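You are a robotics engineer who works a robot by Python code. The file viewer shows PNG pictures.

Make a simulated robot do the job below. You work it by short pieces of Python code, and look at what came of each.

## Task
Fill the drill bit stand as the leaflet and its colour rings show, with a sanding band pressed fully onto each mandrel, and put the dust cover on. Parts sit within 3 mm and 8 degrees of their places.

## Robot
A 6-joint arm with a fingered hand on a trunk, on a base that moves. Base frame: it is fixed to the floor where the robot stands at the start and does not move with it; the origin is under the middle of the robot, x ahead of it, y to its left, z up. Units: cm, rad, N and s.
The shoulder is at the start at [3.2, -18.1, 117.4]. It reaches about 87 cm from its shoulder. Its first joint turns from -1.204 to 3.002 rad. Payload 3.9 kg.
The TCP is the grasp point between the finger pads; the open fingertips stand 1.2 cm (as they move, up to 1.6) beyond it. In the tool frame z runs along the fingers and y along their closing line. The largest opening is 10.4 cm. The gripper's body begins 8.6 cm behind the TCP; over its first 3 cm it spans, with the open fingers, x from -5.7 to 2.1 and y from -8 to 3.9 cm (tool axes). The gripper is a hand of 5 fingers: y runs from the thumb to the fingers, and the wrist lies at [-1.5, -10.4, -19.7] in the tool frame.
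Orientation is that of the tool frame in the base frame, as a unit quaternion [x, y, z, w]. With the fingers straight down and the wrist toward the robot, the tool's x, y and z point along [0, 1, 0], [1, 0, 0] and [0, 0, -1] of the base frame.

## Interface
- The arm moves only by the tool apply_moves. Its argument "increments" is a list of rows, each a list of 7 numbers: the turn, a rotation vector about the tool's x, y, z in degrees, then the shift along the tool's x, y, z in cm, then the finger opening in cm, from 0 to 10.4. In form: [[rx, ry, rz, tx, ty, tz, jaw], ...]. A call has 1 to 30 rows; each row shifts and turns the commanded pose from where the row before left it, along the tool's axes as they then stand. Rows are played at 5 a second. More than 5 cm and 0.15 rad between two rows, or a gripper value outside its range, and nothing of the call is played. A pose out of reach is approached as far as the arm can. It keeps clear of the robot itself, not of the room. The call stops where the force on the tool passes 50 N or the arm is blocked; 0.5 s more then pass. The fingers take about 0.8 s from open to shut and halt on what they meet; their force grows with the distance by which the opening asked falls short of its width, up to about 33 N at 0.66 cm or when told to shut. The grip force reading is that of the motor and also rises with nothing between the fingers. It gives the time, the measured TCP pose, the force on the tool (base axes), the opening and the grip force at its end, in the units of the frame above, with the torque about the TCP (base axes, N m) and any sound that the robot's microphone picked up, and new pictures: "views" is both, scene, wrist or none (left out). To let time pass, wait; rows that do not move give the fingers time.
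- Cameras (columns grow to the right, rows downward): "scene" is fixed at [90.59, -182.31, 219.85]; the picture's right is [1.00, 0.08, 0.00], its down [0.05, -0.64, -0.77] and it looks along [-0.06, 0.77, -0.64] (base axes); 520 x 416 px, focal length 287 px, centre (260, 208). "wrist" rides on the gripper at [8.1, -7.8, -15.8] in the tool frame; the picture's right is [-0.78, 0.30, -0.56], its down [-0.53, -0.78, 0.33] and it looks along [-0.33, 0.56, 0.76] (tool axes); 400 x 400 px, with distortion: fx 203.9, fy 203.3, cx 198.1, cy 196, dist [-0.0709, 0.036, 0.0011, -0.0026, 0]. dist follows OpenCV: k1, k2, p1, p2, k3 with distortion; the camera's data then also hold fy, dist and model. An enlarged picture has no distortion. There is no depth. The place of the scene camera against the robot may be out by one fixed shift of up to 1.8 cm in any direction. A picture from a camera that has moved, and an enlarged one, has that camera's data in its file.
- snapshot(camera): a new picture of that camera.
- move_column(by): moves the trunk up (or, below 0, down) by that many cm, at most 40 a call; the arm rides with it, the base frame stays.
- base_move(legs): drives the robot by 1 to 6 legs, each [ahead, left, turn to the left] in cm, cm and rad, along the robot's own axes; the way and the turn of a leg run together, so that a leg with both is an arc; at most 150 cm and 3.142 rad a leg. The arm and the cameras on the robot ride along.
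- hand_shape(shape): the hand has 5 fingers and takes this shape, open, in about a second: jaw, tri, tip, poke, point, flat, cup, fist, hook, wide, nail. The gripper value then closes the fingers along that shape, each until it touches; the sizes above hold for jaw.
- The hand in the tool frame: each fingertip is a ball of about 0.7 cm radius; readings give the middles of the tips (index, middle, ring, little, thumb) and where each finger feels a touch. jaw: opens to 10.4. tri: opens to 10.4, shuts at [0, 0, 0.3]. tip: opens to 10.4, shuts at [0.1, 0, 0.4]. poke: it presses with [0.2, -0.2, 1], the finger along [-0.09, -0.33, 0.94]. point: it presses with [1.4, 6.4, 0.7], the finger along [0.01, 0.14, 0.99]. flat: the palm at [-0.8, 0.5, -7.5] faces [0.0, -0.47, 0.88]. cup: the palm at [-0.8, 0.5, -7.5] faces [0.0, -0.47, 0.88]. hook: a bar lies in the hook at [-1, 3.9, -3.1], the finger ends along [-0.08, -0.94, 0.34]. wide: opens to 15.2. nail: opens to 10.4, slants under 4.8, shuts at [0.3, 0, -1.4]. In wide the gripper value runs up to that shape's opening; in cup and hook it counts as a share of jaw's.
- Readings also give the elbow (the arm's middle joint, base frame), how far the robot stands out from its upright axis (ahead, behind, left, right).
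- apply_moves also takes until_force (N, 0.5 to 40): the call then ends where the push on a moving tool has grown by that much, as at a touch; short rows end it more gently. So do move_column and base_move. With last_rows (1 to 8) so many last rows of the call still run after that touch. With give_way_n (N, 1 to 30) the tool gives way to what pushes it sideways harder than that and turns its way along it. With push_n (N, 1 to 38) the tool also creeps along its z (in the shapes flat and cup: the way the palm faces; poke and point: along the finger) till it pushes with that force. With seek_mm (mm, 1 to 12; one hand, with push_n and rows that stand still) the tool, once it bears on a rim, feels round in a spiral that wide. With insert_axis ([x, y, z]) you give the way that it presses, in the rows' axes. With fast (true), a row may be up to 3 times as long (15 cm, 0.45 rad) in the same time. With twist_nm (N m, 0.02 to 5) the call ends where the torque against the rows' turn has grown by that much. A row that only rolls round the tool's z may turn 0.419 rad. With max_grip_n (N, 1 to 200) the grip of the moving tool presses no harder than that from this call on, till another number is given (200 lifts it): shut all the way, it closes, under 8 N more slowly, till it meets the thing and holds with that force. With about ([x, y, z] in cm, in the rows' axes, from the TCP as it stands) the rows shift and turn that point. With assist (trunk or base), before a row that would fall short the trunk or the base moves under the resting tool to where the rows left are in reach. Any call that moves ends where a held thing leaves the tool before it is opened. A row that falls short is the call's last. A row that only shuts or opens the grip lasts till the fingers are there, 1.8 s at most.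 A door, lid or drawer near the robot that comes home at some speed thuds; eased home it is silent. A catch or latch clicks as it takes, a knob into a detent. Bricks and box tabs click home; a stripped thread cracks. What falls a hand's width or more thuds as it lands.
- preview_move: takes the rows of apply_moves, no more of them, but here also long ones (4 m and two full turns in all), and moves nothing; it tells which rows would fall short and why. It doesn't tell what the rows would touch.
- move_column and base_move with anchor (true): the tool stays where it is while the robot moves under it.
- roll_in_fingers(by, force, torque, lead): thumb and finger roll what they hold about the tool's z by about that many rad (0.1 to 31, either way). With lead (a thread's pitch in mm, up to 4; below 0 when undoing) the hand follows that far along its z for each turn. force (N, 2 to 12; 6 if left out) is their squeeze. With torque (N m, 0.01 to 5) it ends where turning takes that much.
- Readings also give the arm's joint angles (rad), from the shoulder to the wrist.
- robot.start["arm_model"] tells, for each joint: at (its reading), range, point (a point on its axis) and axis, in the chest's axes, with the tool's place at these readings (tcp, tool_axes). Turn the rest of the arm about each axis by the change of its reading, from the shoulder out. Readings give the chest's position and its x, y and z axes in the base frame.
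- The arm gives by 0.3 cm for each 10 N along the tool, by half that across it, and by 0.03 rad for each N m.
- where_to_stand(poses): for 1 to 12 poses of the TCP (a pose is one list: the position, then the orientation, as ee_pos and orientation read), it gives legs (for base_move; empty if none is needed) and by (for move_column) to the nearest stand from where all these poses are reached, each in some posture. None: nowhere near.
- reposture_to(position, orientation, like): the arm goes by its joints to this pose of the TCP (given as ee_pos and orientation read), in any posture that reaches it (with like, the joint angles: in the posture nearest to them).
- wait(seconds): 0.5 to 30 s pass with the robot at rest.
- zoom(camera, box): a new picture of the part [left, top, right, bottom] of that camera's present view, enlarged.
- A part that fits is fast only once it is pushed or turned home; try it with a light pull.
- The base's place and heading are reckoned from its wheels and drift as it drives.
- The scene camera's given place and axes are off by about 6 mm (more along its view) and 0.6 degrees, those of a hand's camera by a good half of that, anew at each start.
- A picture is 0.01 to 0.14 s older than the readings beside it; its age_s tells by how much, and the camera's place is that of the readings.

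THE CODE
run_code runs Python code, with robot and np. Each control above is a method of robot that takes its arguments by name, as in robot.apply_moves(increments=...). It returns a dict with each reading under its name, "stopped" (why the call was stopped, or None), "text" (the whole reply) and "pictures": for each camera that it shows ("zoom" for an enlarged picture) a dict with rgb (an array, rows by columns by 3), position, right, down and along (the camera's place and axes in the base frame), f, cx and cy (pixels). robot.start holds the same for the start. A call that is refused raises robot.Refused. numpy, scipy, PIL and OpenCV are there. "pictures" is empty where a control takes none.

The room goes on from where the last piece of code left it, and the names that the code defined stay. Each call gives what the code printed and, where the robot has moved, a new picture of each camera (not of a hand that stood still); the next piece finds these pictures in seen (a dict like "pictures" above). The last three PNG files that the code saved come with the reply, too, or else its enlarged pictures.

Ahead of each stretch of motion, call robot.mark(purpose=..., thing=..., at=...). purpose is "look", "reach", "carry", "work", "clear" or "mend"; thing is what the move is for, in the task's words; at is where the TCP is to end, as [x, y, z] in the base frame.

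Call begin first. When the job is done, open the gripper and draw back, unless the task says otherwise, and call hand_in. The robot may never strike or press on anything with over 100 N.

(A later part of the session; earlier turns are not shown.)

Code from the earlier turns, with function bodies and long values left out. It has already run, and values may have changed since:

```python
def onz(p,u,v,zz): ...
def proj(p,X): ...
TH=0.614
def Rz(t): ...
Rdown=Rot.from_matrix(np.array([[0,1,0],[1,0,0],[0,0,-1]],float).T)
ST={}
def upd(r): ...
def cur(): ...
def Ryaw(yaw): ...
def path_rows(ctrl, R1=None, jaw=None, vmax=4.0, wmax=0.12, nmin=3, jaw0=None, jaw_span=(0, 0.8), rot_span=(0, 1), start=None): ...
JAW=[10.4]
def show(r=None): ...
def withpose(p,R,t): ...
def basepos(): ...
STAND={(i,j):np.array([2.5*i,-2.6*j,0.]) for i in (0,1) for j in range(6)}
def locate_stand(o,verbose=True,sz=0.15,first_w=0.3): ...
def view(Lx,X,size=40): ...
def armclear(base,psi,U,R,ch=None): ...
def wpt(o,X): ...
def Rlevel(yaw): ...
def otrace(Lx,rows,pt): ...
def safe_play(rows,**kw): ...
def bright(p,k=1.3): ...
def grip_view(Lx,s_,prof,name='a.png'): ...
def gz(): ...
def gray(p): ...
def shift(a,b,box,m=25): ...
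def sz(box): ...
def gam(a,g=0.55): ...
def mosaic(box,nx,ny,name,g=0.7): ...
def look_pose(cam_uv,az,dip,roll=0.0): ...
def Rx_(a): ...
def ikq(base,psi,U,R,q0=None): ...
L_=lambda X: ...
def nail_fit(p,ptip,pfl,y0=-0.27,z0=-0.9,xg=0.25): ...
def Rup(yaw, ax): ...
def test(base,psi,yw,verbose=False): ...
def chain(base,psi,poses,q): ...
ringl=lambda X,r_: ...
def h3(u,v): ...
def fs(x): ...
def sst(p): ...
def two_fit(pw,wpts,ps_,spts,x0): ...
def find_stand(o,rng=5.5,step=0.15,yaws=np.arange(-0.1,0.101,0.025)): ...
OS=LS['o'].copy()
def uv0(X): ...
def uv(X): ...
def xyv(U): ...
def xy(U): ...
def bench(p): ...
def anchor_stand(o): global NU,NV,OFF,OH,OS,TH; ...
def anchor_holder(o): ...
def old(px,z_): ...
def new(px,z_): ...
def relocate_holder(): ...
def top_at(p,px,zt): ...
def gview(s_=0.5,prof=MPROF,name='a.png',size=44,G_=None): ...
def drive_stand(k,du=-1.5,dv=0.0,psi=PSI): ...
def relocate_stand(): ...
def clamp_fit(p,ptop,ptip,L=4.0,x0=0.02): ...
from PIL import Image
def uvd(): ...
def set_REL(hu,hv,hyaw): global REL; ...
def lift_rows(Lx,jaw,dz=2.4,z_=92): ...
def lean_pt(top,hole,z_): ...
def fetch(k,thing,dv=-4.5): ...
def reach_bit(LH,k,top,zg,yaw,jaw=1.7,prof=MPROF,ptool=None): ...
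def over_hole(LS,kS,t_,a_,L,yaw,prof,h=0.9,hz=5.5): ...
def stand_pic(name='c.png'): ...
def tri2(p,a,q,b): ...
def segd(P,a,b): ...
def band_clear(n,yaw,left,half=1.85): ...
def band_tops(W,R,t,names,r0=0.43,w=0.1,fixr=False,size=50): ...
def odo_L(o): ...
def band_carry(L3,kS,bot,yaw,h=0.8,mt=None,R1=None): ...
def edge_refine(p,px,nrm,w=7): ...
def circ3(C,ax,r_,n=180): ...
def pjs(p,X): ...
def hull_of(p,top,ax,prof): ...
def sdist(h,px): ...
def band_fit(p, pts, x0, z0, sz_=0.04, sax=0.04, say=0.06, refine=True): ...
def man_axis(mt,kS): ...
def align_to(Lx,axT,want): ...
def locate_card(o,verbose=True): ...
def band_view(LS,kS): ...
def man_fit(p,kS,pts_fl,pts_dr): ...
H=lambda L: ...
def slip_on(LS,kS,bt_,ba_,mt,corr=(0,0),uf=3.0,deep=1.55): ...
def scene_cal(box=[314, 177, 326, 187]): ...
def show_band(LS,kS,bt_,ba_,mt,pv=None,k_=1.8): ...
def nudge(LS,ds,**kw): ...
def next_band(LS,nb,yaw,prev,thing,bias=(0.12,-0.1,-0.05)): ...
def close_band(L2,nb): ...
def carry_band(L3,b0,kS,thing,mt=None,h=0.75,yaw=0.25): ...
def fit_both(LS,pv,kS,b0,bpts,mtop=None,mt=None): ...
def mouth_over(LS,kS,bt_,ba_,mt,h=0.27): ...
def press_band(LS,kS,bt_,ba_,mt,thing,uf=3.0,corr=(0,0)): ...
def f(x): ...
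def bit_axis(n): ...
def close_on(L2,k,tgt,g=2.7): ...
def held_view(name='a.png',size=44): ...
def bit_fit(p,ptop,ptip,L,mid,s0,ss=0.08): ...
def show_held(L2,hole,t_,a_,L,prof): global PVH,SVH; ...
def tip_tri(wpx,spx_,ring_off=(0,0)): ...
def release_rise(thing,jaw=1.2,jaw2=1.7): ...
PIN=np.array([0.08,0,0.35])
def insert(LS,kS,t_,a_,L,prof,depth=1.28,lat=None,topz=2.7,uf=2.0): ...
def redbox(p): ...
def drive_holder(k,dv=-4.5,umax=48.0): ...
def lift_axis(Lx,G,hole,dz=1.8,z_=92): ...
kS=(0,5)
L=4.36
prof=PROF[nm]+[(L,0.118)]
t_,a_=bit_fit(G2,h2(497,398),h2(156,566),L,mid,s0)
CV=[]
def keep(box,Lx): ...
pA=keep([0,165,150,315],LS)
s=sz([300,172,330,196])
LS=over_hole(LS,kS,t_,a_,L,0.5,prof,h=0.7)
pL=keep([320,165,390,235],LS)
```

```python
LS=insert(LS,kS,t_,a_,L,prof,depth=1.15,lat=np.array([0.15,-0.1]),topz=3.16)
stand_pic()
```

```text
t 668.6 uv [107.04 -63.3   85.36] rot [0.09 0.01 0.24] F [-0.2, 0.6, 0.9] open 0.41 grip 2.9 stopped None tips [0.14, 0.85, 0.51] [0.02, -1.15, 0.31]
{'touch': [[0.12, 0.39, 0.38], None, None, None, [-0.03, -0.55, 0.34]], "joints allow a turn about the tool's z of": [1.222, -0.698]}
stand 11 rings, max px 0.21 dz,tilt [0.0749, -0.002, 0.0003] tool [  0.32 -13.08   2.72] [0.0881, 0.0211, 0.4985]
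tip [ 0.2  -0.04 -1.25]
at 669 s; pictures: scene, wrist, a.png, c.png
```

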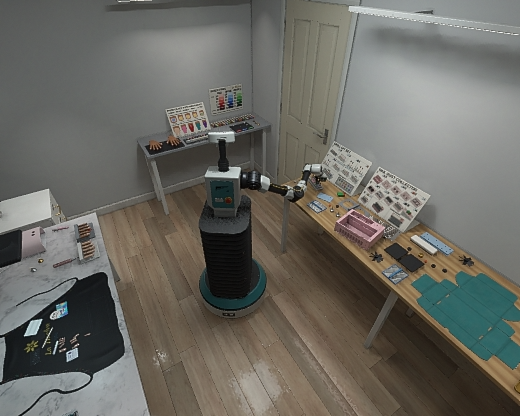

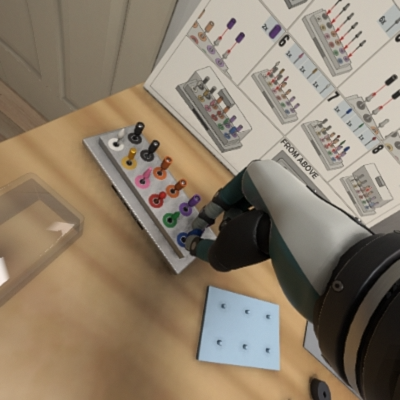

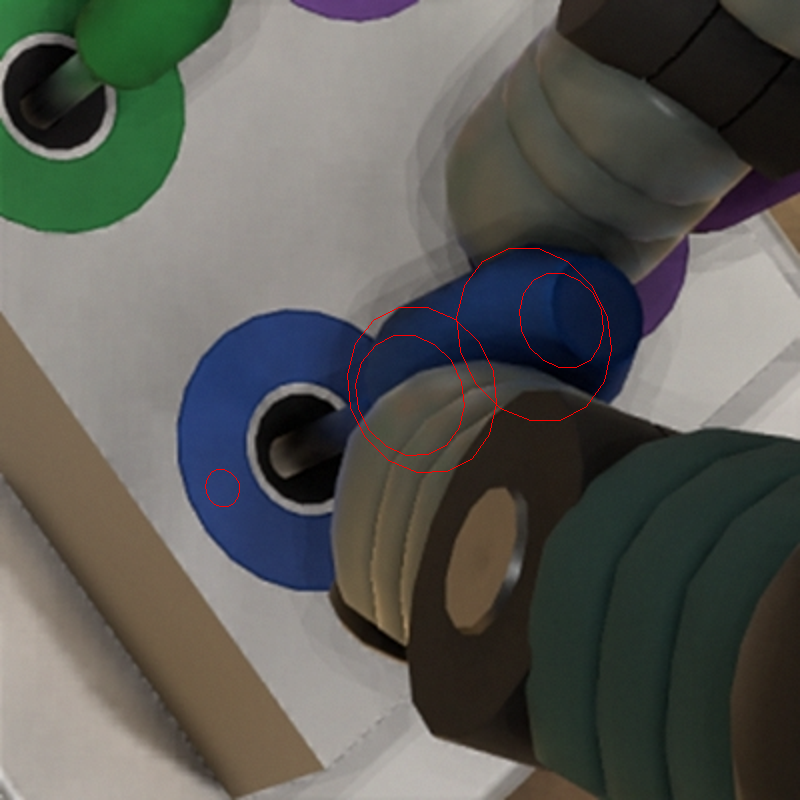

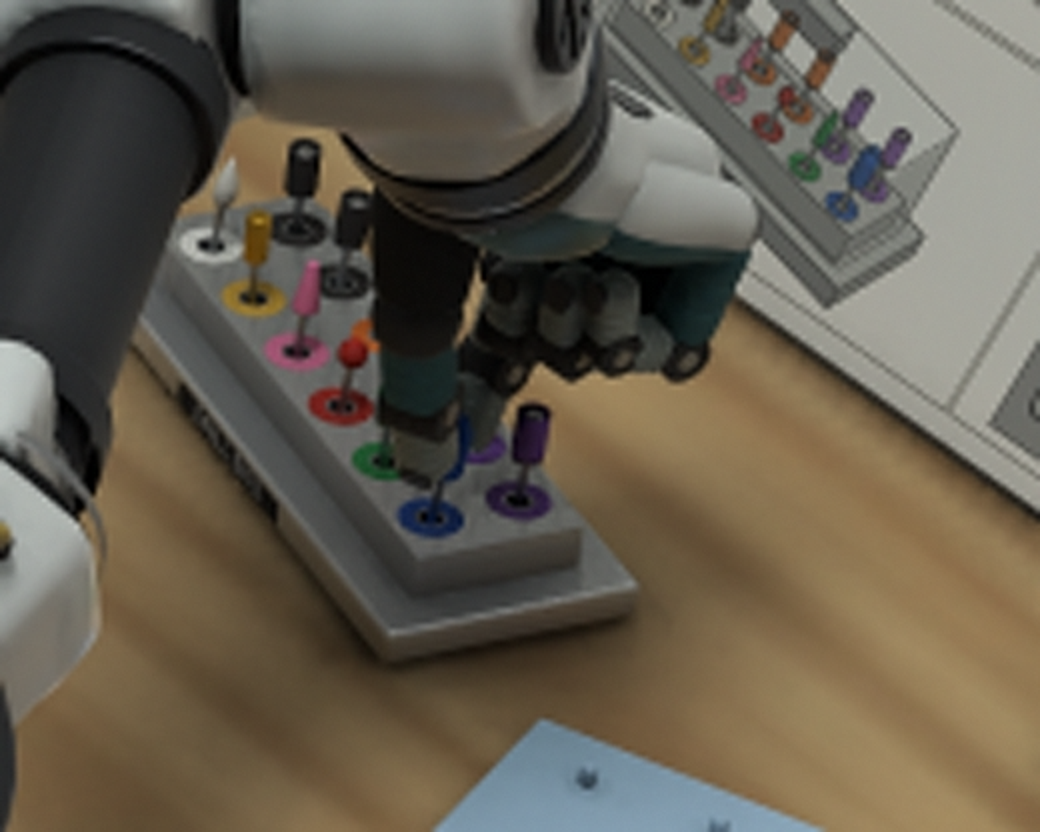

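```python
CV.append(keep([0,160,130,290],LS)); LS_C=LS
Image.fromarray(CV[-1]['rgb']).resize((1000,1000),Image.BICUBIC).save('b.png')
k=lambda u,v:((u+0.5)/2.5-0.5,(v+0.5)/2.5-0.5)
for n,a,b in [('inTL',(766,88),(316,105)),('inTR',(921,290),(651,388)),('inBL',(719,173),(356,242))]:
    X,e=tri2(CV[0],k(*a),CV[3],k(*b)); print(n,X,round(e,3))
print('inBL on table',onz(CV[0],*k(719,173),-2.75),onz(CV[3],*k(356,242),-2.75),'inBR',onz(CV[3],*k(637,468),-2.75))
s=sz([296,180,320,200]); Image.fromarray(s['rgb']).resize((1040,832),Image.BICUBIC).save('c.png')
print(CV[0]['position'],CV[3]['position'],CV[4]['position'])
```

```text
inTL [-8.74 -1.6   2.02] 0.016
inTR [-7.59 -6.3   2.04] 0.001
inBL [-8.8  -1.76 -2.07] 0.026
inBL on table [-8.58 -1.56 -2.75] [-8.74 -1.49 -2.75] inBR [-7.51 -6.18 -2.75]
[-18.28 -10.19  26.06] [-10.91 -10.63  21.85] [-10.56 -10.76  19.87]
at 669 s; pictures: b.png, c.png
```

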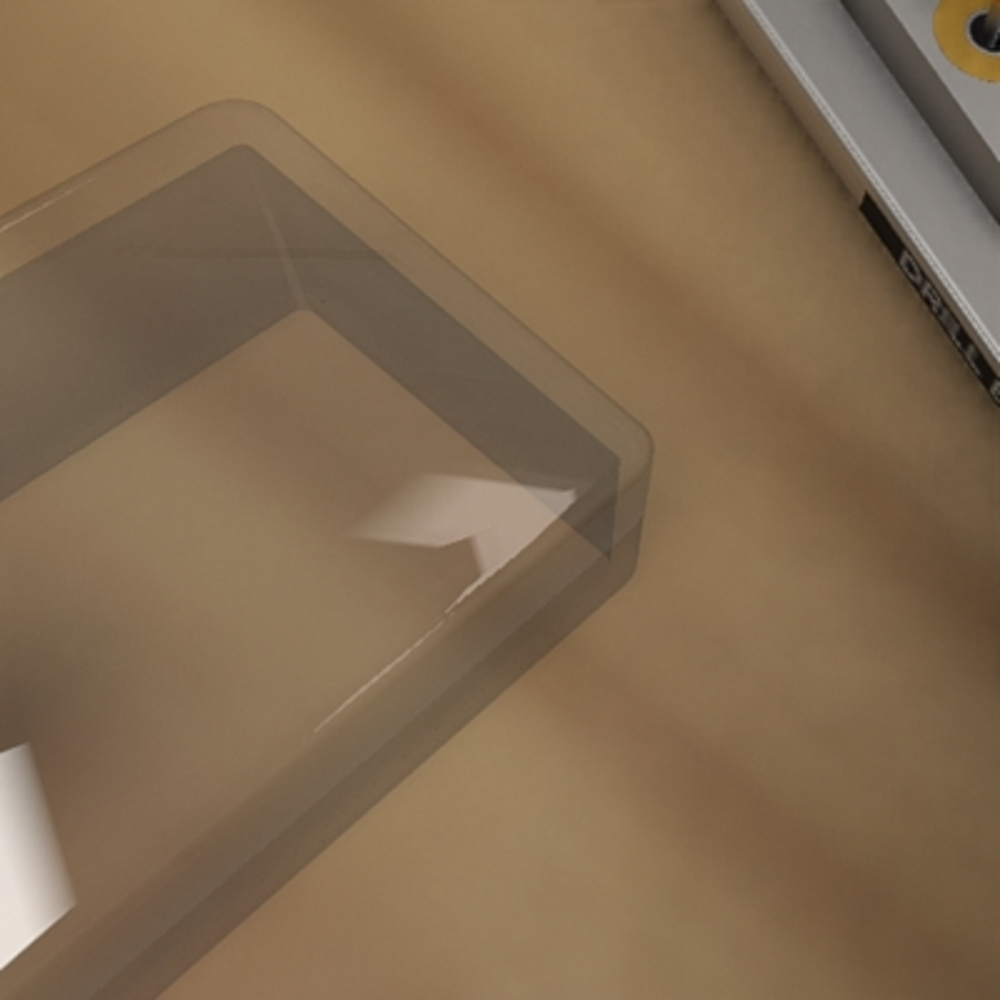

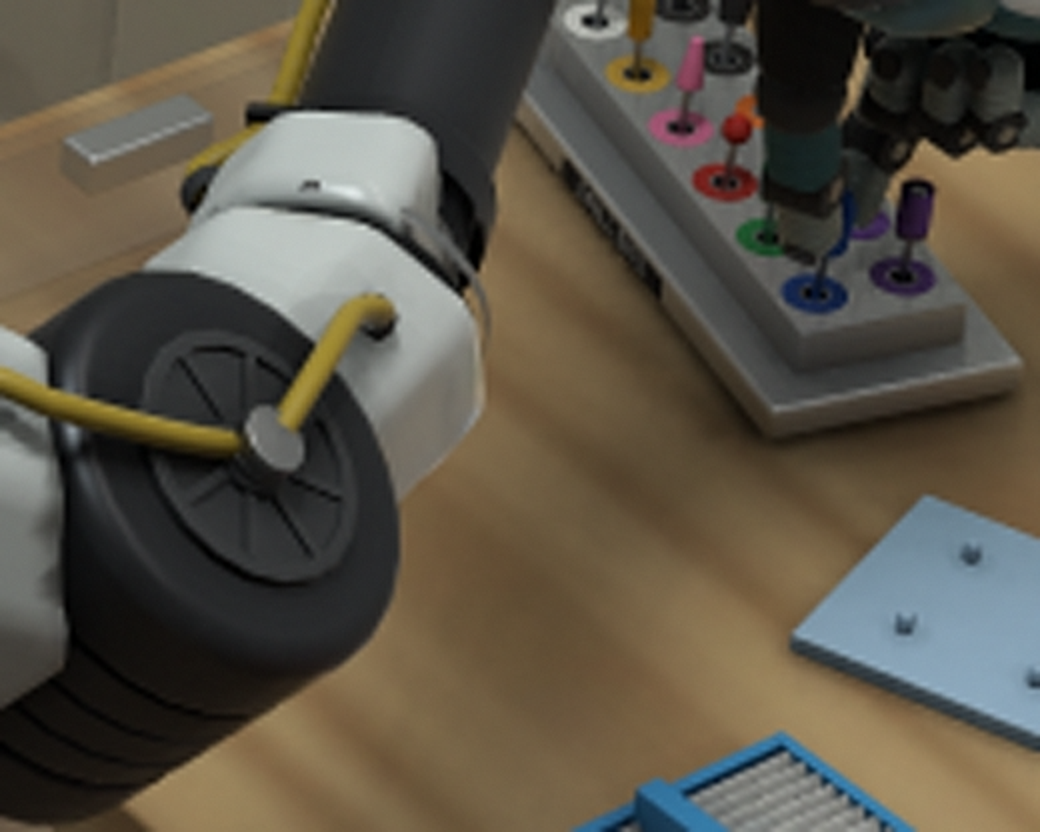

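```python
print(s['rgb'].shape)
S_=sst(s); sc=1040/s['rgb'].shape[1]
ks=lambda u,v:((u+0.5)/sc-0.5,(v+0.5)/sc-0.5)
print('ring check',(proj(S_,STAND[(0,5)])+0.5)*sc,(proj(S_,STAND[(0,1)])+0.5)*sc, (proj(S_,STAND[(1,5)])+0.5)*sc)
HT=[]
for n,a,b in [('nearL',(250,474),(63,141)),('nearR',(303,535),(88,163)),('farR',(566,376),(212,115)),('farL',(520,318),(186,95))]:
    X,e=tri2(CV[0],k(*a),S_,ks(*b)); print(n,X,round(e,3)); HT.append(X)
HT=np.array(HT); print(HT.mean(0),np.linalg.norm(HT[1]-HT[0]),np.linalg.norm(HT[2]-HT[1]),np.arctan2(*(HT[2]+HT[3]-HT[0]-HT[1])[1::-1]))
Image.fromarray(CV[2]['rgb']).resize((1000,1000),Image.BICUBIC).save('a.png')
Image.fromarray(CV[1]['rgb']).resize((1000,1000),Image.BICUBIC).save('b.png')
s2=sz([290,180,306,193]); Image.fromarray(s2['rgb']).resize((1040,832),Image.BICUBIC).save('c.png')
```

```text
(416, 520, 3)
ring check [813.8  292.79] [636.88  74.37] [902.46 275.66]
nearL [-17.96  -5.84   3.7 ] 0.031
nearR [-17.68  -6.85   3.63] 0.039
farR [-14.02  -6.01   3.79] 0.127
farL [-14.28  -4.94   3.76] 0.133
[-15.98  -5.91   3.72] 1.0443951905704083 3.7591744803081872 0.2336208841359261
at 669 s; pictures: a.png, b.png, c.png
```

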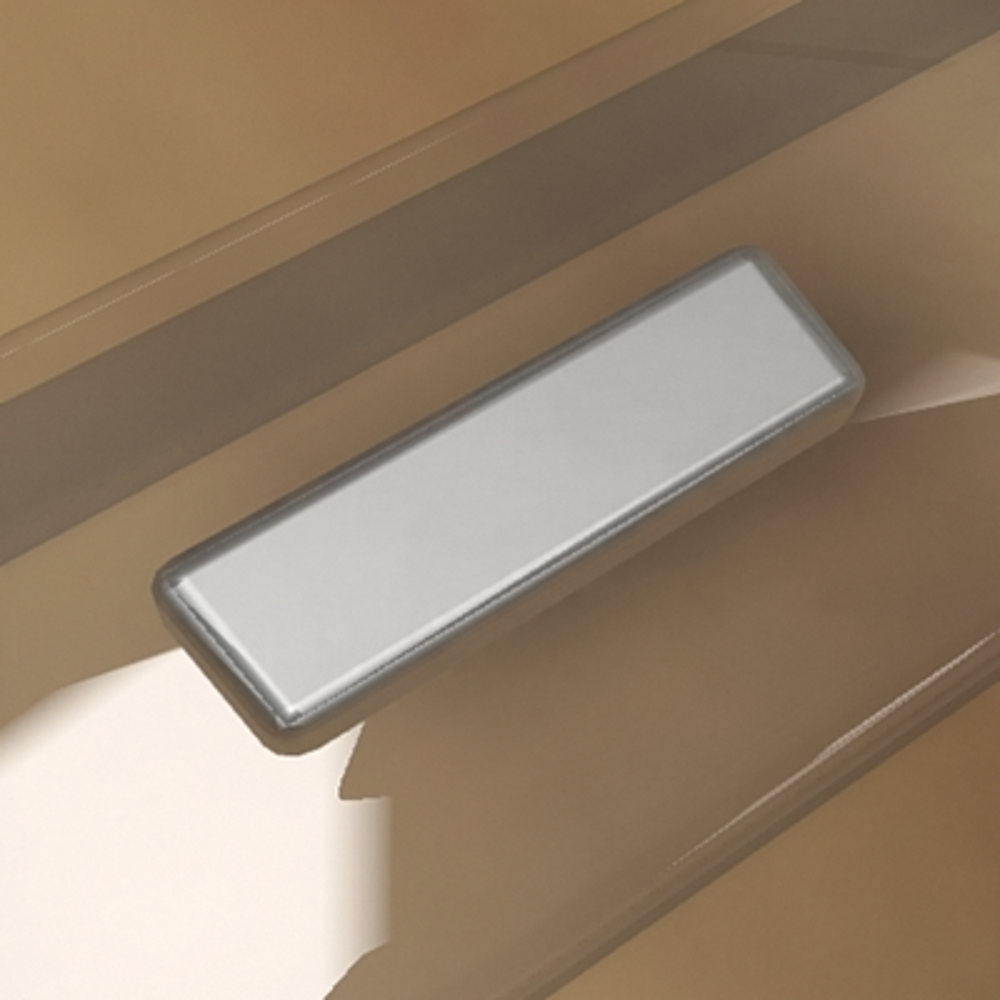

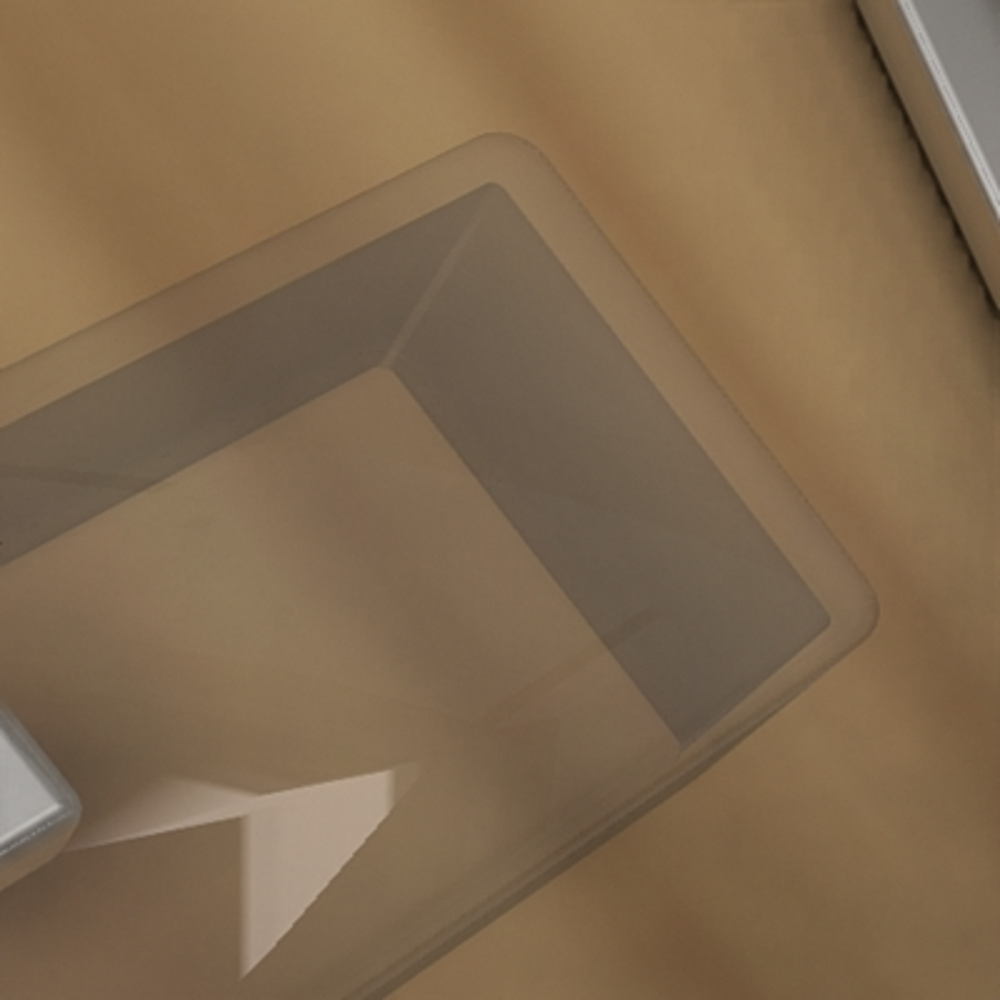

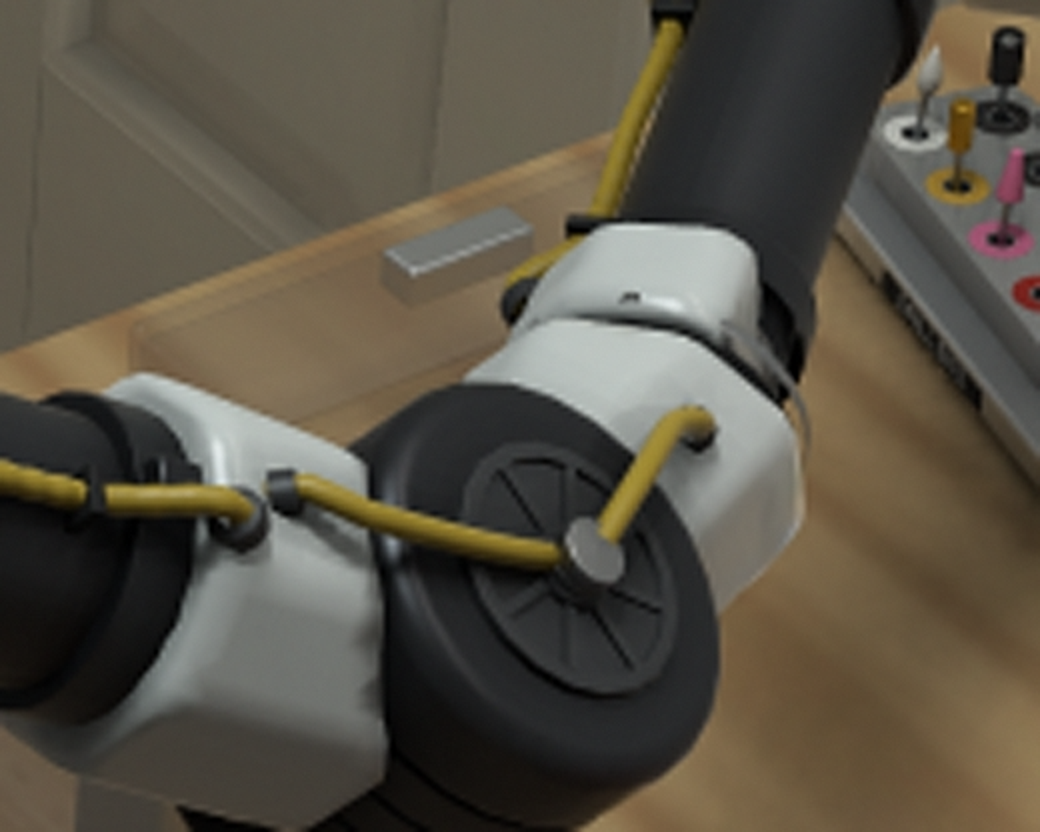

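```python
am=robot.start['arm_model']
print(am if not isinstance(am,dict) else {k_:(v if k_!='joints' else [(j['range']) for j in v]) for k_,v in am.items()})
print(ST['joint angles'],basepos(),LS['o'],OS,TH)
Uc=uv(wpt(LS['o'],[-15.98,-5.91,3.4])); Up=uv(wpt(LS['o'],[1.25,-6.5,4.9])); print(Uc,Up)
```

```text
{'at': [0.7299, 0.75852, 0.0, 2.20749, 0.86568, -2.019, 0.4681], 'range': [[-1.15192, 2.96706], [-0.40143, 2.56563], [0.0, 0.0], [0.03491, 2.51327], [-2.86234, 2.86234], [-2.00713, 2.00713], [-3.00197, 3.00197]], 'point': [[3.83, -10.77, 0.13], [3.83, -17.74, 0.16], [8.64, -24.59, -5.19], [22.09, -40.57, -15.65], [27.59, -38.23, -7.45], [36.06, -35.24, 12.1], [39.73, -35.27, 8.0]], 'axis': [[-0.0003, -1.0, 0.0033], [-0.7443, -0.002, -0.6678], [0.0, 0.0, 0.0], [-0.4596, -0.724, 0.5144], [0.3104, 0.4117, 0.8568], [0.3358, -0.8907, 0.3063], [0.667, -0.0048, -0.7451]], 'slides': [False, False, False, False, False, False, False], 'tcp': [48.13, -33.86, -6.68], 'tool_axes': [[0.0004, 1.0, -0.0061], [0.9964, 0.0001, 0.0843], [0.0843, -0.0061, -0.9964]]}
[0.443, 0.979, 0.0, 1.225, 0.698, -1.103, 0.476] (array([ 23.58, -63.63]), np.float64(0.942)) [147.75   7.83  82.75   0.04] [147.7    7.77  82.75   0.04] 0.3040810486585969
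[ 93.18 -52.15  86.15] [109.67 -57.18  87.65]
at 669 s; pictures: none, as the robot has not moved
```

```python
qn=np.array(ST['joint angles']); Un=uv(ST['ee_pos']); Rn=cur()[1]
def test(base,psi,ypick,yplace=-0.262):
    out=[]
    q,e0,_=ikq(base,psi,Un+[0,0,7],Rn,qn)
    poses=[(Un+[0,0,7],Rn),(Uc+[0,0,6],Ryaw(ypick)),(Uc,Ryaw(ypick)),(Uc+[0,0,9],Ryaw(ypick)),(Up+[0,0,7],Ryaw(yplace)),(Up,Ryaw(yplace))]
    Q,e,pts=chain(base,psi,poses,q)
    dq=np.abs(np.diff(Q,axis=0)).max()
    return f"e {max(e,e0):.2f} dq {dq:.2f} pick {np.round(Q[13],2)} place {np.round(Q[-1],2)} min q4 {Q[:,3].min():.2f}"
for base,psi in [((23.6,-63.6),0.94),((35,-58),0.56),((30,-60),0.75),((25,-50),0.4),((30,-70),0.94),((35,-85),1.2),((28,-45),0.2)]:
    for yp,ypl in ((1.543,-0.262),(-1.599,-0.262),(-0.028,1.309),(-0.028,-1.833)):
        print(base,psi,yp,test(base,psi,yp,ypl))
```

```text
(23.6, -63.6) 0.94 1.543 e 0.00 dq 0.29 pick [ 0.46  0.95  0.    1.46  1.32 -1.38 -0.68] place [ 0.99  0.61  0.    0.74 -0.08 -1.25  0.8 ] min q4 0.74
(23.6, -63.6) 0.94 -1.599 e 3.36 dq 0.45 pick [ 1.12  0.32  0.    0.54 -0.38 -2.01  2.13] place [ 0.99  0.61  0.    0.74 -0.08 -1.25  0.8 ] min q4 0.20
(23.6, -63.6) 0.94 -0.028 e 3.22 dq 0.47 pick [ 0.43  0.57  0.    1.69  0.05 -1.64  0.89] place [ 1.27  0.81  0.    0.35  0.85 -1.31 -1.16] min q4 0.34
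(23.6, -63.6) 0.94 -0.028 e 9.19 dq 0.61 pick [ 0.43  0.57  0.    1.69  0.05 -1.64  0.89] place [ 1.38  0.5   0.    0.12 -0.38 -1.68  2.24] min q4 0.08
(35, -58) 0.56 1.543 e 0.00 dq 0.22 pick [ 0.56  0.4   0.    1.78  0.95 -1.76 -0.67] place [ 0.84  0.18  0.    1.22 -0.29 -1.48  0.68] min q4 1.22
(35, -58) 0.56 -1.599 e 10.58 dq 0.30 pick [ 0.84 -0.15  0.    0.99 -0.77 -2.01  1.99] place [ 0.84  0.18  0.    1.22 -0.29 -1.48  0.68] min q4 0.99
(35, -58) 0.56 -0.028 e 0.00 dq 0.31 pick [ 0.47 -0.11  0.    1.85 -0.45 -1.66  0.42] place [ 1.03  0.45  0.    0.95  0.81 -1.56 -0.93] min q4 0.95
(35, -58) 0.56 -0.028 e 3.96 dq 0.63 pick [ 0.47 -0.11  0.    1.85 -0.45 -1.66  0.42] place [ 1.41  0.09  0.    0.1  -0.47 -1.78  2.27] min q4 0.09
(30, -60) 0.75 1.543 e 0.00 dq 0.23 pick [ 0.48  0.73  0.    1.69  1.16 -1.54 -0.61] place [ 0.85  0.42  0.    1.1  -0.14 -1.44  0.77] min q4 1.10
(30, -60) 0.75 -1.599 e 7.50 dq 0.84 pick [ 1.11  0.1   0.    0.54 -0.5  -2.01  2.13] place [ 1.42  0.37  0.    0.03 -0.36 -1.    0.81] min q4 0.03
(30, -60) 0.75 -0.028 e 0.00 dq 0.45 pick [ 0.45  0.24  0.    1.82 -0.2  -1.7   0.67] place [ 1.17  0.64  0.    0.59  0.85 -1.44 -1.07] min q4 0.59
(30, -60) 0.75 -0.028 e 5.67 dq 0.57 pick [ 0.45  0.24  0.    1.82 -0.2  -1.7   0.67] place [ 1.4   0.3   0.    0.11 -0.43 -1.75  2.25] min q4 0.08
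(25, -50) 0.4 1.543 e 1.27 dq 0.54 pick [ 0.97  0.3   0.    1.08  0.83 -1.74 -1.11] place [ 1.4   0.15  0.    0.12 -0.35 -0.87  0.67] min q4 0.12
(25, -50) 0.4 -1.599 e 1.27 dq 0.30 pick [ 1.19 -0.09  0.    0.46 -0.62 -1.87  1.99] place [ 1.4   0.15  0.    0.12 -0.35 -0.87  0.67] min q4 0.12
(25, -50) 0.4 -0.028 e 7.46 dq 0.68 pick [ 0.69  0.02  0.    1.48 -0.23 -1.49  0.37] place [ 1.39  0.34  0.    0.32  0.68 -1.29 -1.28] min q4 0.29
(25, -50) 0.4 -0.028 e 11.85 dq 0.76 pick [ 0.69  0.02  0.    1.48 -0.23 -1.49  0.37] place [ 1.43  0.07  0.    0.09 -0.54 -1.56  2.16] min q4 0.07
(30, -70) 0.94 1.543 e 0.00 dq 0.23 pick [ 0.43  0.8   0.    1.69  1.13 -1.43 -0.46] place [ 0.84  0.49  0.    1.06 -0.15 -1.47  0.91] min q4 1.06
(30, -70) 0.94 -1.599 e 6.31 dq 0.55 pick [ 1.39  0.16  0.    0.03 -0.4  -1.89  2.36] place [ 1.41  0.43  0.    0.03 -0.41 -1.05  0.95] min q4 0.03
(30, -70) 0.94 -0.028 e 0.00 dq 0.38 pick [ 0.49  0.28  0.    1.73 -0.24 -1.73  0.82] place [ 1.    0.74  0.    0.8   0.93 -1.41 -0.86] min q4 0.80
(30, -70) 0.94 -0.028 e 6.49 dq 0.47 pick [ 0.49  0.28  0.    1.73 -0.24 -1.73  0.82] place [ 1.4   0.39  0.    0.12 -0.36 -1.79  2.34] min q4 0.09
(35, -85) 1.2 1.543 e 0.00 dq 0.23 pick [ 0.36  0.83  0.    1.75  1.   -1.33 -0.19] place [ 0.79  0.55  0.    1.1  -0.17 -1.6   1.11] min q4 1.10
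(35, -85) 1.2 -1.599 e 6.24 dq 0.54 pick [ 1.41  0.22  0.    0.03 -0.29 -1.95  2.55] place [ 1.39  0.48  0.    0.03 -0.47 -1.17  1.17] min q4 0.03
(35, -85) 1.2 -0.028 e 0.00 dq 0.35 pick [ 0.56  0.27  0.    1.61 -0.35 -1.79  1.01] place [ 0.66  0.91  0.    1.17  1.04 -1.29 -0.44] min q4 1.17
(35, -85) 1.2 -0.028 e 6.28 dq 0.46 pick [ 0.56  0.27  0.    1.61 -0.35 -1.79  1.01] place [ 1.38  0.47  0.    0.14 -0.26 -1.88  2.5 ] min q4 0.11
(28, -45) 0.2 1.543 e 1.22 dq 0.53 pick [ 1.01  0.13  0.    1.04  0.74 -1.8  -1.2 ] place [ 1.4   0.    0.    0.12 -0.36 -0.86  0.61] min q4 0.12
(28, -45) 0.2 -1.599 e 1.22 dq 0.30 pick [ 1.13 -0.24  0.    0.56 -0.73 -1.86  1.89] place [ 1.4   0.    0.    0.12 -0.36 -0.86  0.61] min q4 0.12
(28, -45) 0.2 -0.028 e 7.88 dq 0.64 pick [ 0.69 -0.15  0.    1.49 -0.29 -1.47  0.21] place [ 1.41  0.19  0.    0.31  0.65 -1.31 -1.32] min q4 0.29
(28, -45) 0.2 -0.028 e 11.56 dq 0.54 pick [ 0.69 -0.15  0.    1.49 -0.29 -1.47  0.21] place [ 1.43 -0.09  0.    0.08 -0.58 -1.54  2.13] min q4 0.06
at 669 s; pictures: none, as the robot has not moved
```

```python
HC=np.array([-15.98,-5.91,3.72]); CY=0.234
print(armclear(basepos()[0],basepos()[1],Uc,Ryaw(1.543)),armclear(basepos()[0],basepos()[1],Up,Ryaw(-0.262)),ST['elbow'])
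oo=LS['o']; g=wpt(oo,HC+[0,0,6.0]); Rg=Rz(oo[3]+CY+np.pi/2)*Rdown
robot.mark(purpose='clear',thing='blue bit',at=[float(x) for x in cur()[0]+[0,0,1.9]])
p,R=cur(); jaw=1.1
back=Rz(oo[3]).apply([-0.15,0.0,0])
rows=[[0,0,0,0,0,0,jaw],[0,0,0,*map(float,R.inv().apply(back+[0,0,0.6])),jaw],[0,0,0,*map(float,R.inv().apply([0,0,1.3])),jaw]]
p1=p+back+[0,0,1.9]
rows+=path_rows([p1+[0,0,4],np.r_[0.5*(p1+g)[:2],g[2]+1],g],Rg,jaw=4.0,jaw0=jaw,vmax=3.0,wmax=0.135,rot_span=(0.08,1),start=(p1,R),jaw_span=(0.3,0.9))
print(len(rows)); print(np.round(otrace(LS,rows,PIN),1).tolist())
robot.mark(purpose='reach',thing='dust cover',at=[float(x) for x in g])
r=safe_play(rows)
r=upd(robot.hand_shape(shape='tri')); JAW[0]=10.4; show(r); print(ST['fingertips'],ST['joint angles'],ST['elbow'])
stand_pic()
```

```text
q2 0.96 q4 1.46 e0.0 box 32.5 tab 21.0 q2 0.61 q4 0.74 e0.0 box 44.8 tab 20.3 [116.73, -33.15, 101.13]
18
[[0.3, -13.0, 2.4], [0.1, -13.0, 3.0], [0.1, -13.0, 4.3], [0.1, -13.0, 4.9], [-0.3, -12.8, 5.8], [-1.0, -12.5, 6.6], [-2.0, -12.1, 7.5], [-3.3, -11.5, 8.1], [-4.7, -10.9, 8.7], [-6.2, -10.2, 9.1], [-7.8, -9.6, 9.4], [-9.4, -8.9, 9.6], [-10.9, -8.2, 9.7], [-12.3, -7.6, 9.8], [-13.5, -7.0, 9.7], [-14.6, -6.6, 9.7], [-15.5, -6.2, 9.6], [-16.0, -6.0, 9.5]]
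t 673.1 uv [ 92.96 -52.13  92.56] rot [-0.   -0.    1.55] F [-0.4, 0.0, -0.1] open 4.09 grip 0.0 stopped None tips [0.05, 2.73, 0.46] [0.0, -2.78, 0.37]
{"joints allow a turn about the tool's z of": [2.094, -0.698]}
t 674.0 uv [ 92.98 -52.14  92.58] rot [ 0.   -0.01  1.55] F [-0.4, -0.1, 0.1] open 9.65 grip 0.1 stopped None tips [0.78, 5.7, 0.3] [0.02, -5.95, 0.23]
[[0.78, 5.7, 0.3], [-0.77, 5.5, 0.41], [-2.51, -0.71, -5.52], [-3.58, -0.79, -6.17], [0.02, -5.95, 0.23]] [0.518, 1.042, 0.0, 1.548, 1.395, -1.45, -0.574] [118.03, -32.97, 103.25]
at 674 s; pictures: scene, wrist, c.png
```

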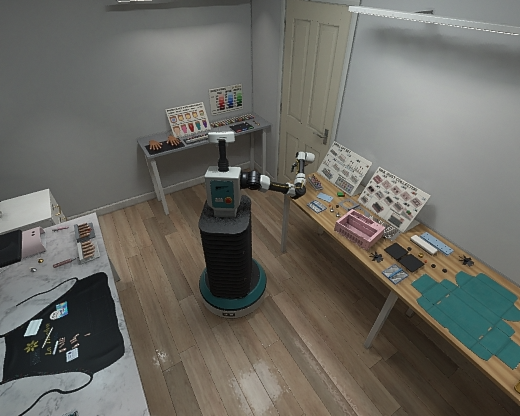

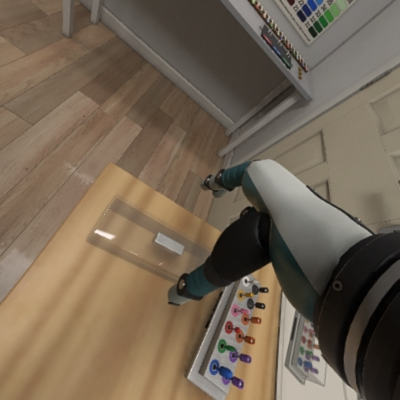

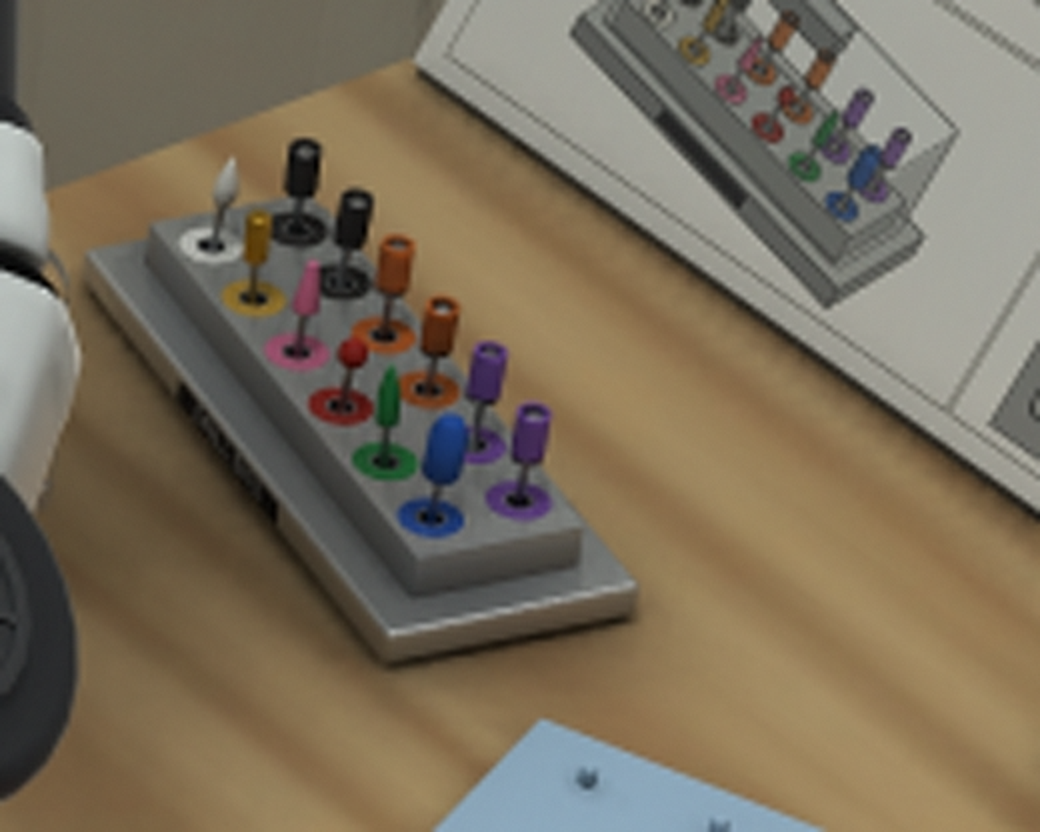

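```python
LS=locate_stand(LS['o']); LS_D=LS
pS=[view(LS,STAND[(0,1)]+[1.2,0,1.2],70),view(LS,STAND[(0,4)]+[1.2,0,1.2],80)]
Image.fromarray(bright(pS[0],1.2)['rgb']).resize((1000,1000),Image.BICUBIC).save('a.png')
Image.fromarray(bright(pS[1],1.2)['rgb']).resize((1000,1000),Image.BICUBIC).save('b.png')
SC_=scene_cal(); Image.fromarray(SC_['rgb']).resize((1040,832),Image.BICUBIC).save('c.png')
```

```text
stand 10 rings, max px 0.2 dz,tilt [0.0127, -0.0013, 0.0] tool [-16.08  -5.83   9.88] [0.0049, -0.0047, 1.8091]
scene shift 0.4 0.2
at 679 s; pictures: a.png, b.png, c.png
```

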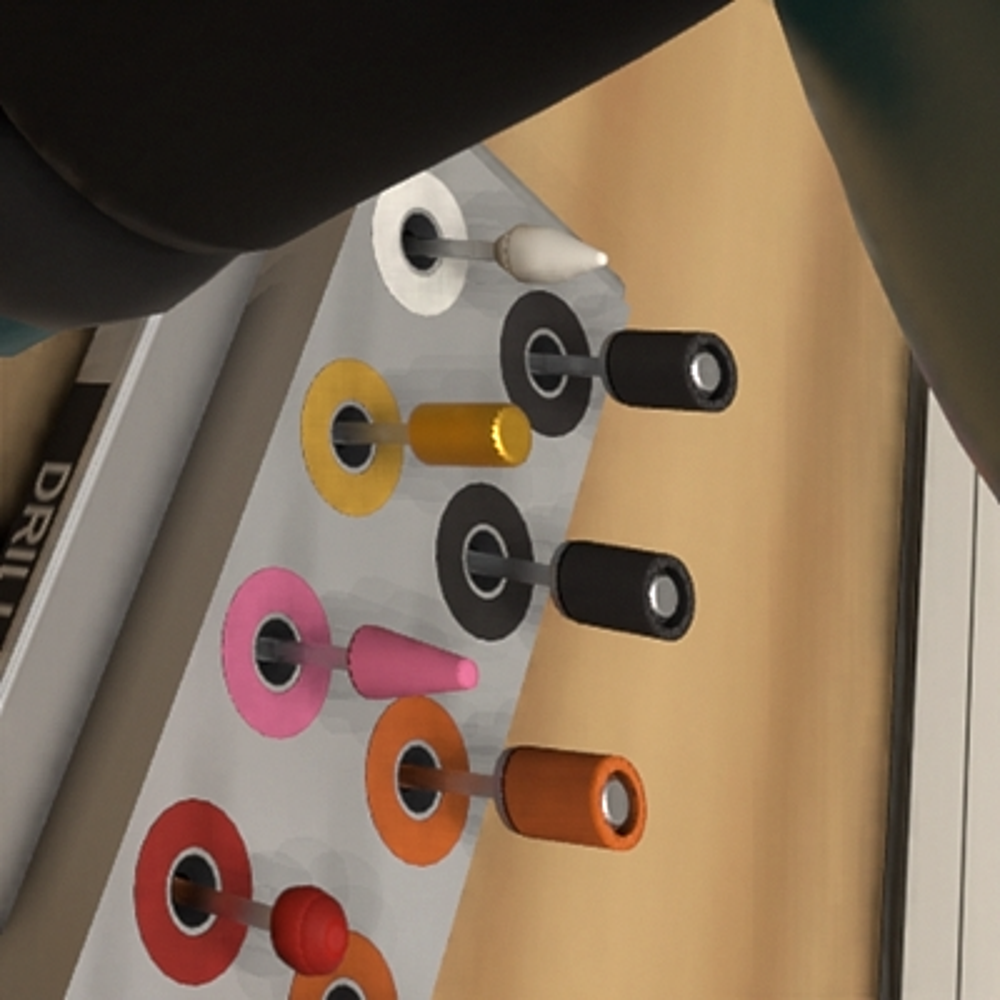

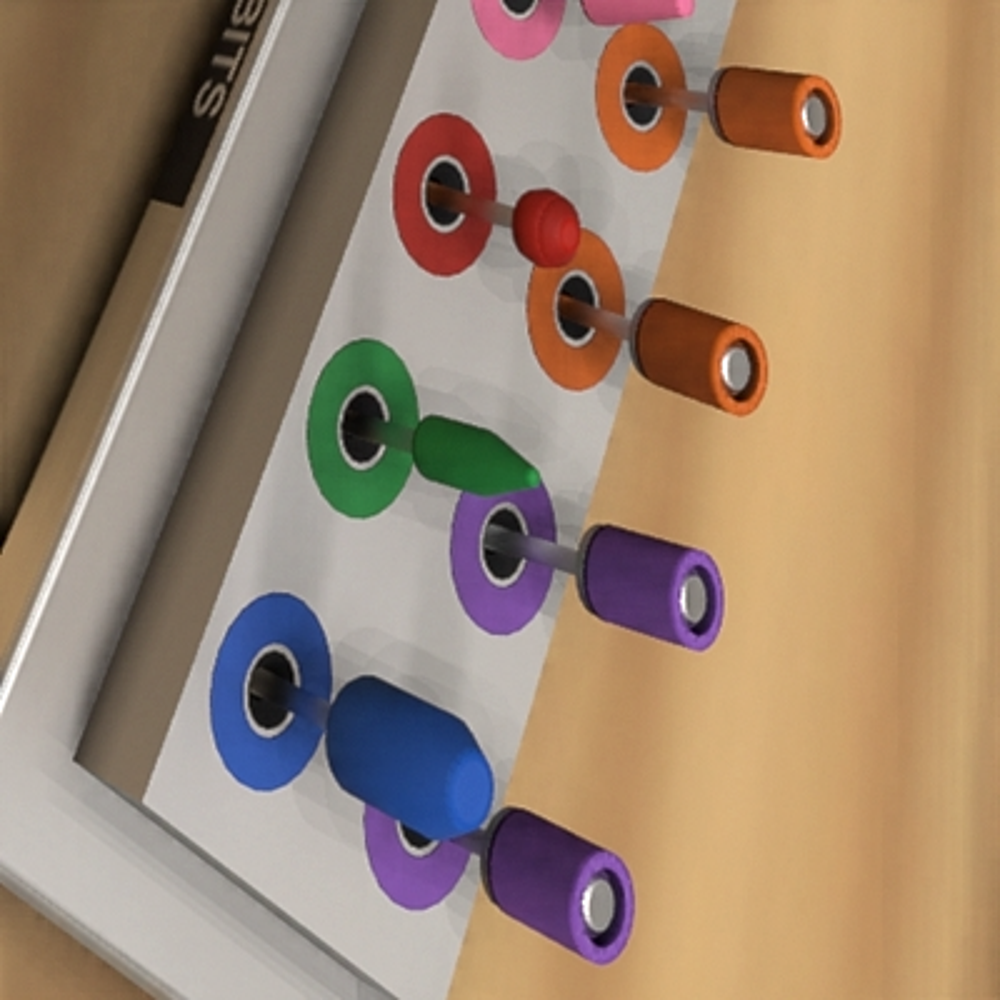

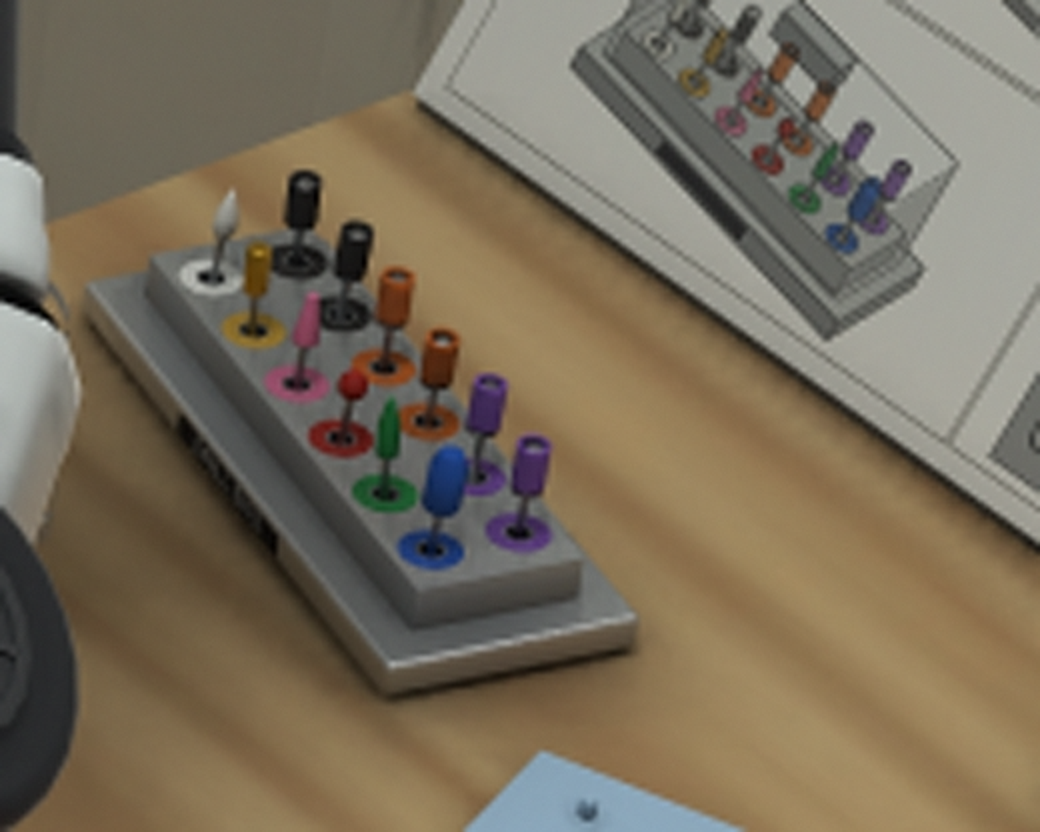

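```python
k2=lambda u,v:((u+0.5)/2-0.5,(v+0.5)/2-0.5)
tops={(0,0):(0,(601,259),(232,191)),(0,1):(0,(513,436),(259,248)),(0,2):(0,(467,673),(313,296)),(0,3):(1,(563,234),(355,372)),(0,4):(1,(534,479),(391,399)),(0,5):(1,(469,789),(451,455)),
(1,0):(0,(712,373),(305,180)),(1,1):(0,(669,598),(356,231)),(1,2):(0,(621,803),(397,277)),(1,3):(1,(743,370),(442,339)),(1,4):(1,(699,599),(490,384)),(1,5):(1,(606,907),(533,446))}
for kk,(i,a,b) in tops.items():
    X,e=tri2(pS[i],k(*a),SC_,k2(*b)); d=X-STAND[kk]; print(kk,np.round(d,2),'gap',round(e,2),'lean deg',round(np.degrees(np.arctan2(np.hypot(*d[:2]),d[2]+1.2)),1))
print('block FR top',onz(pS[1],*k(143,802),0),'FR bottom',onz(pS[1],*k(76,760),-1.2),onz(pS[1],*k(76,760),-1.1), tri2(pS[1],k(76,760),SC_,k2(413,624)))
print('front top edge',onz(pS[1],*k(433,2),0),onz(pS[0],*k(357,207),0),onz(pS[0],*k(65,998),0))
print('back top edge',onz(pS[1],*k(736,2),0),onz(pS[1],*k(445,998),0),onz(pS[0],*k(628,300),0))
print('right top edge',onz(pS[1],*k(380,998),0),'left top',onz(pS[0],*k(470,150),0),onz(pS[0],*k(625,300),0))
print('scene',[onz(SC_,*k2(*a),0).round(2).tolist() for a in [(415,589),(581,560),(150,257)]])
```

```text
(0, 0) [ 0.18 -0.18  2.8 ] gap 0.03 lean deg 3.6
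(0, 1) [-0.17 -0.01  2.63] gap 0.02 lean deg 2.5
(0, 2) [0.2  0.13 2.62] gap 0.01 lean deg 3.6
(0, 3) [ 0.05 -0.12  2.08] gap 0.08 lean deg 2.3
(0, 4) [-0.21  0.02  2.95] gap 0.03 lean deg 2.9
(0, 5) [0.22 0.03 2.86] gap 0.06 lean deg 3.2
(1, 0) [-0.22 -0.24  2.79] gap 0.02 lean deg 4.7
(1, 1) [ 0.   -0.24  2.79] gap 0.05 lean deg 3.4
(1, 2) [0.12 0.17 2.73] gap 0.07 lean deg 3.0
(1, 3) [-0.04 -0.19  2.73] gap 0.08 lean deg 2.8
(1, 4) [0.24 0.23 2.7 ] gap 0.07 lean deg 4.8
(1, 5) [ 0.03 -0.01  2.7 ] gap 0.1 lean deg 0.5
block FR top [ -1.09 -14.49   0.  ] FR bottom [ -1.13 -14.48  -1.2 ] [ -1.21 -14.48  -1.1 ] (array([ -1.1 , -14.48,  -1.15]), np.float64(0.11033772865772341))
front top edge [-1.16 -6.12  0.  ] [-1.08 -0.28  0.  ] [-1.09 -9.46 -0.  ]
back top edge [ 3.6  -3.31  0.  ] [  3.58 -14.24   0.  ] [3.51 1.56 0.  ]
right top edge [  2.71 -14.59   0.  ] left top [0.28 1.5  0.  ] [3.46 1.52 0.  ]
scene [[-1.15, -14.48, 0.0], [3.44, -14.61, 0.0], [-1.11, 1.39, 0.0]]
at 679 s; pictures: none, as the robot has not moved
```

```python
cvA=keep([80,190,150,260],LS); cvB=keep([135,210,205,280],LS); cvC=keep([80,180,230,330],LS)
Image.fromarray(cvA['rgb']).resize((1000,1000),Image.BICUBIC).save('a.png')
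Image.fromarray(cvB['rgb']).resize((1000,1000),Image.BICUBIC).save('b.png')
Image.fromarray(cvC['rgb']).resize((1000,1000),Image.BICUBIC).save('c.png')
```

```text
at 681 s; pictures: a.png, b.png, c.png
```

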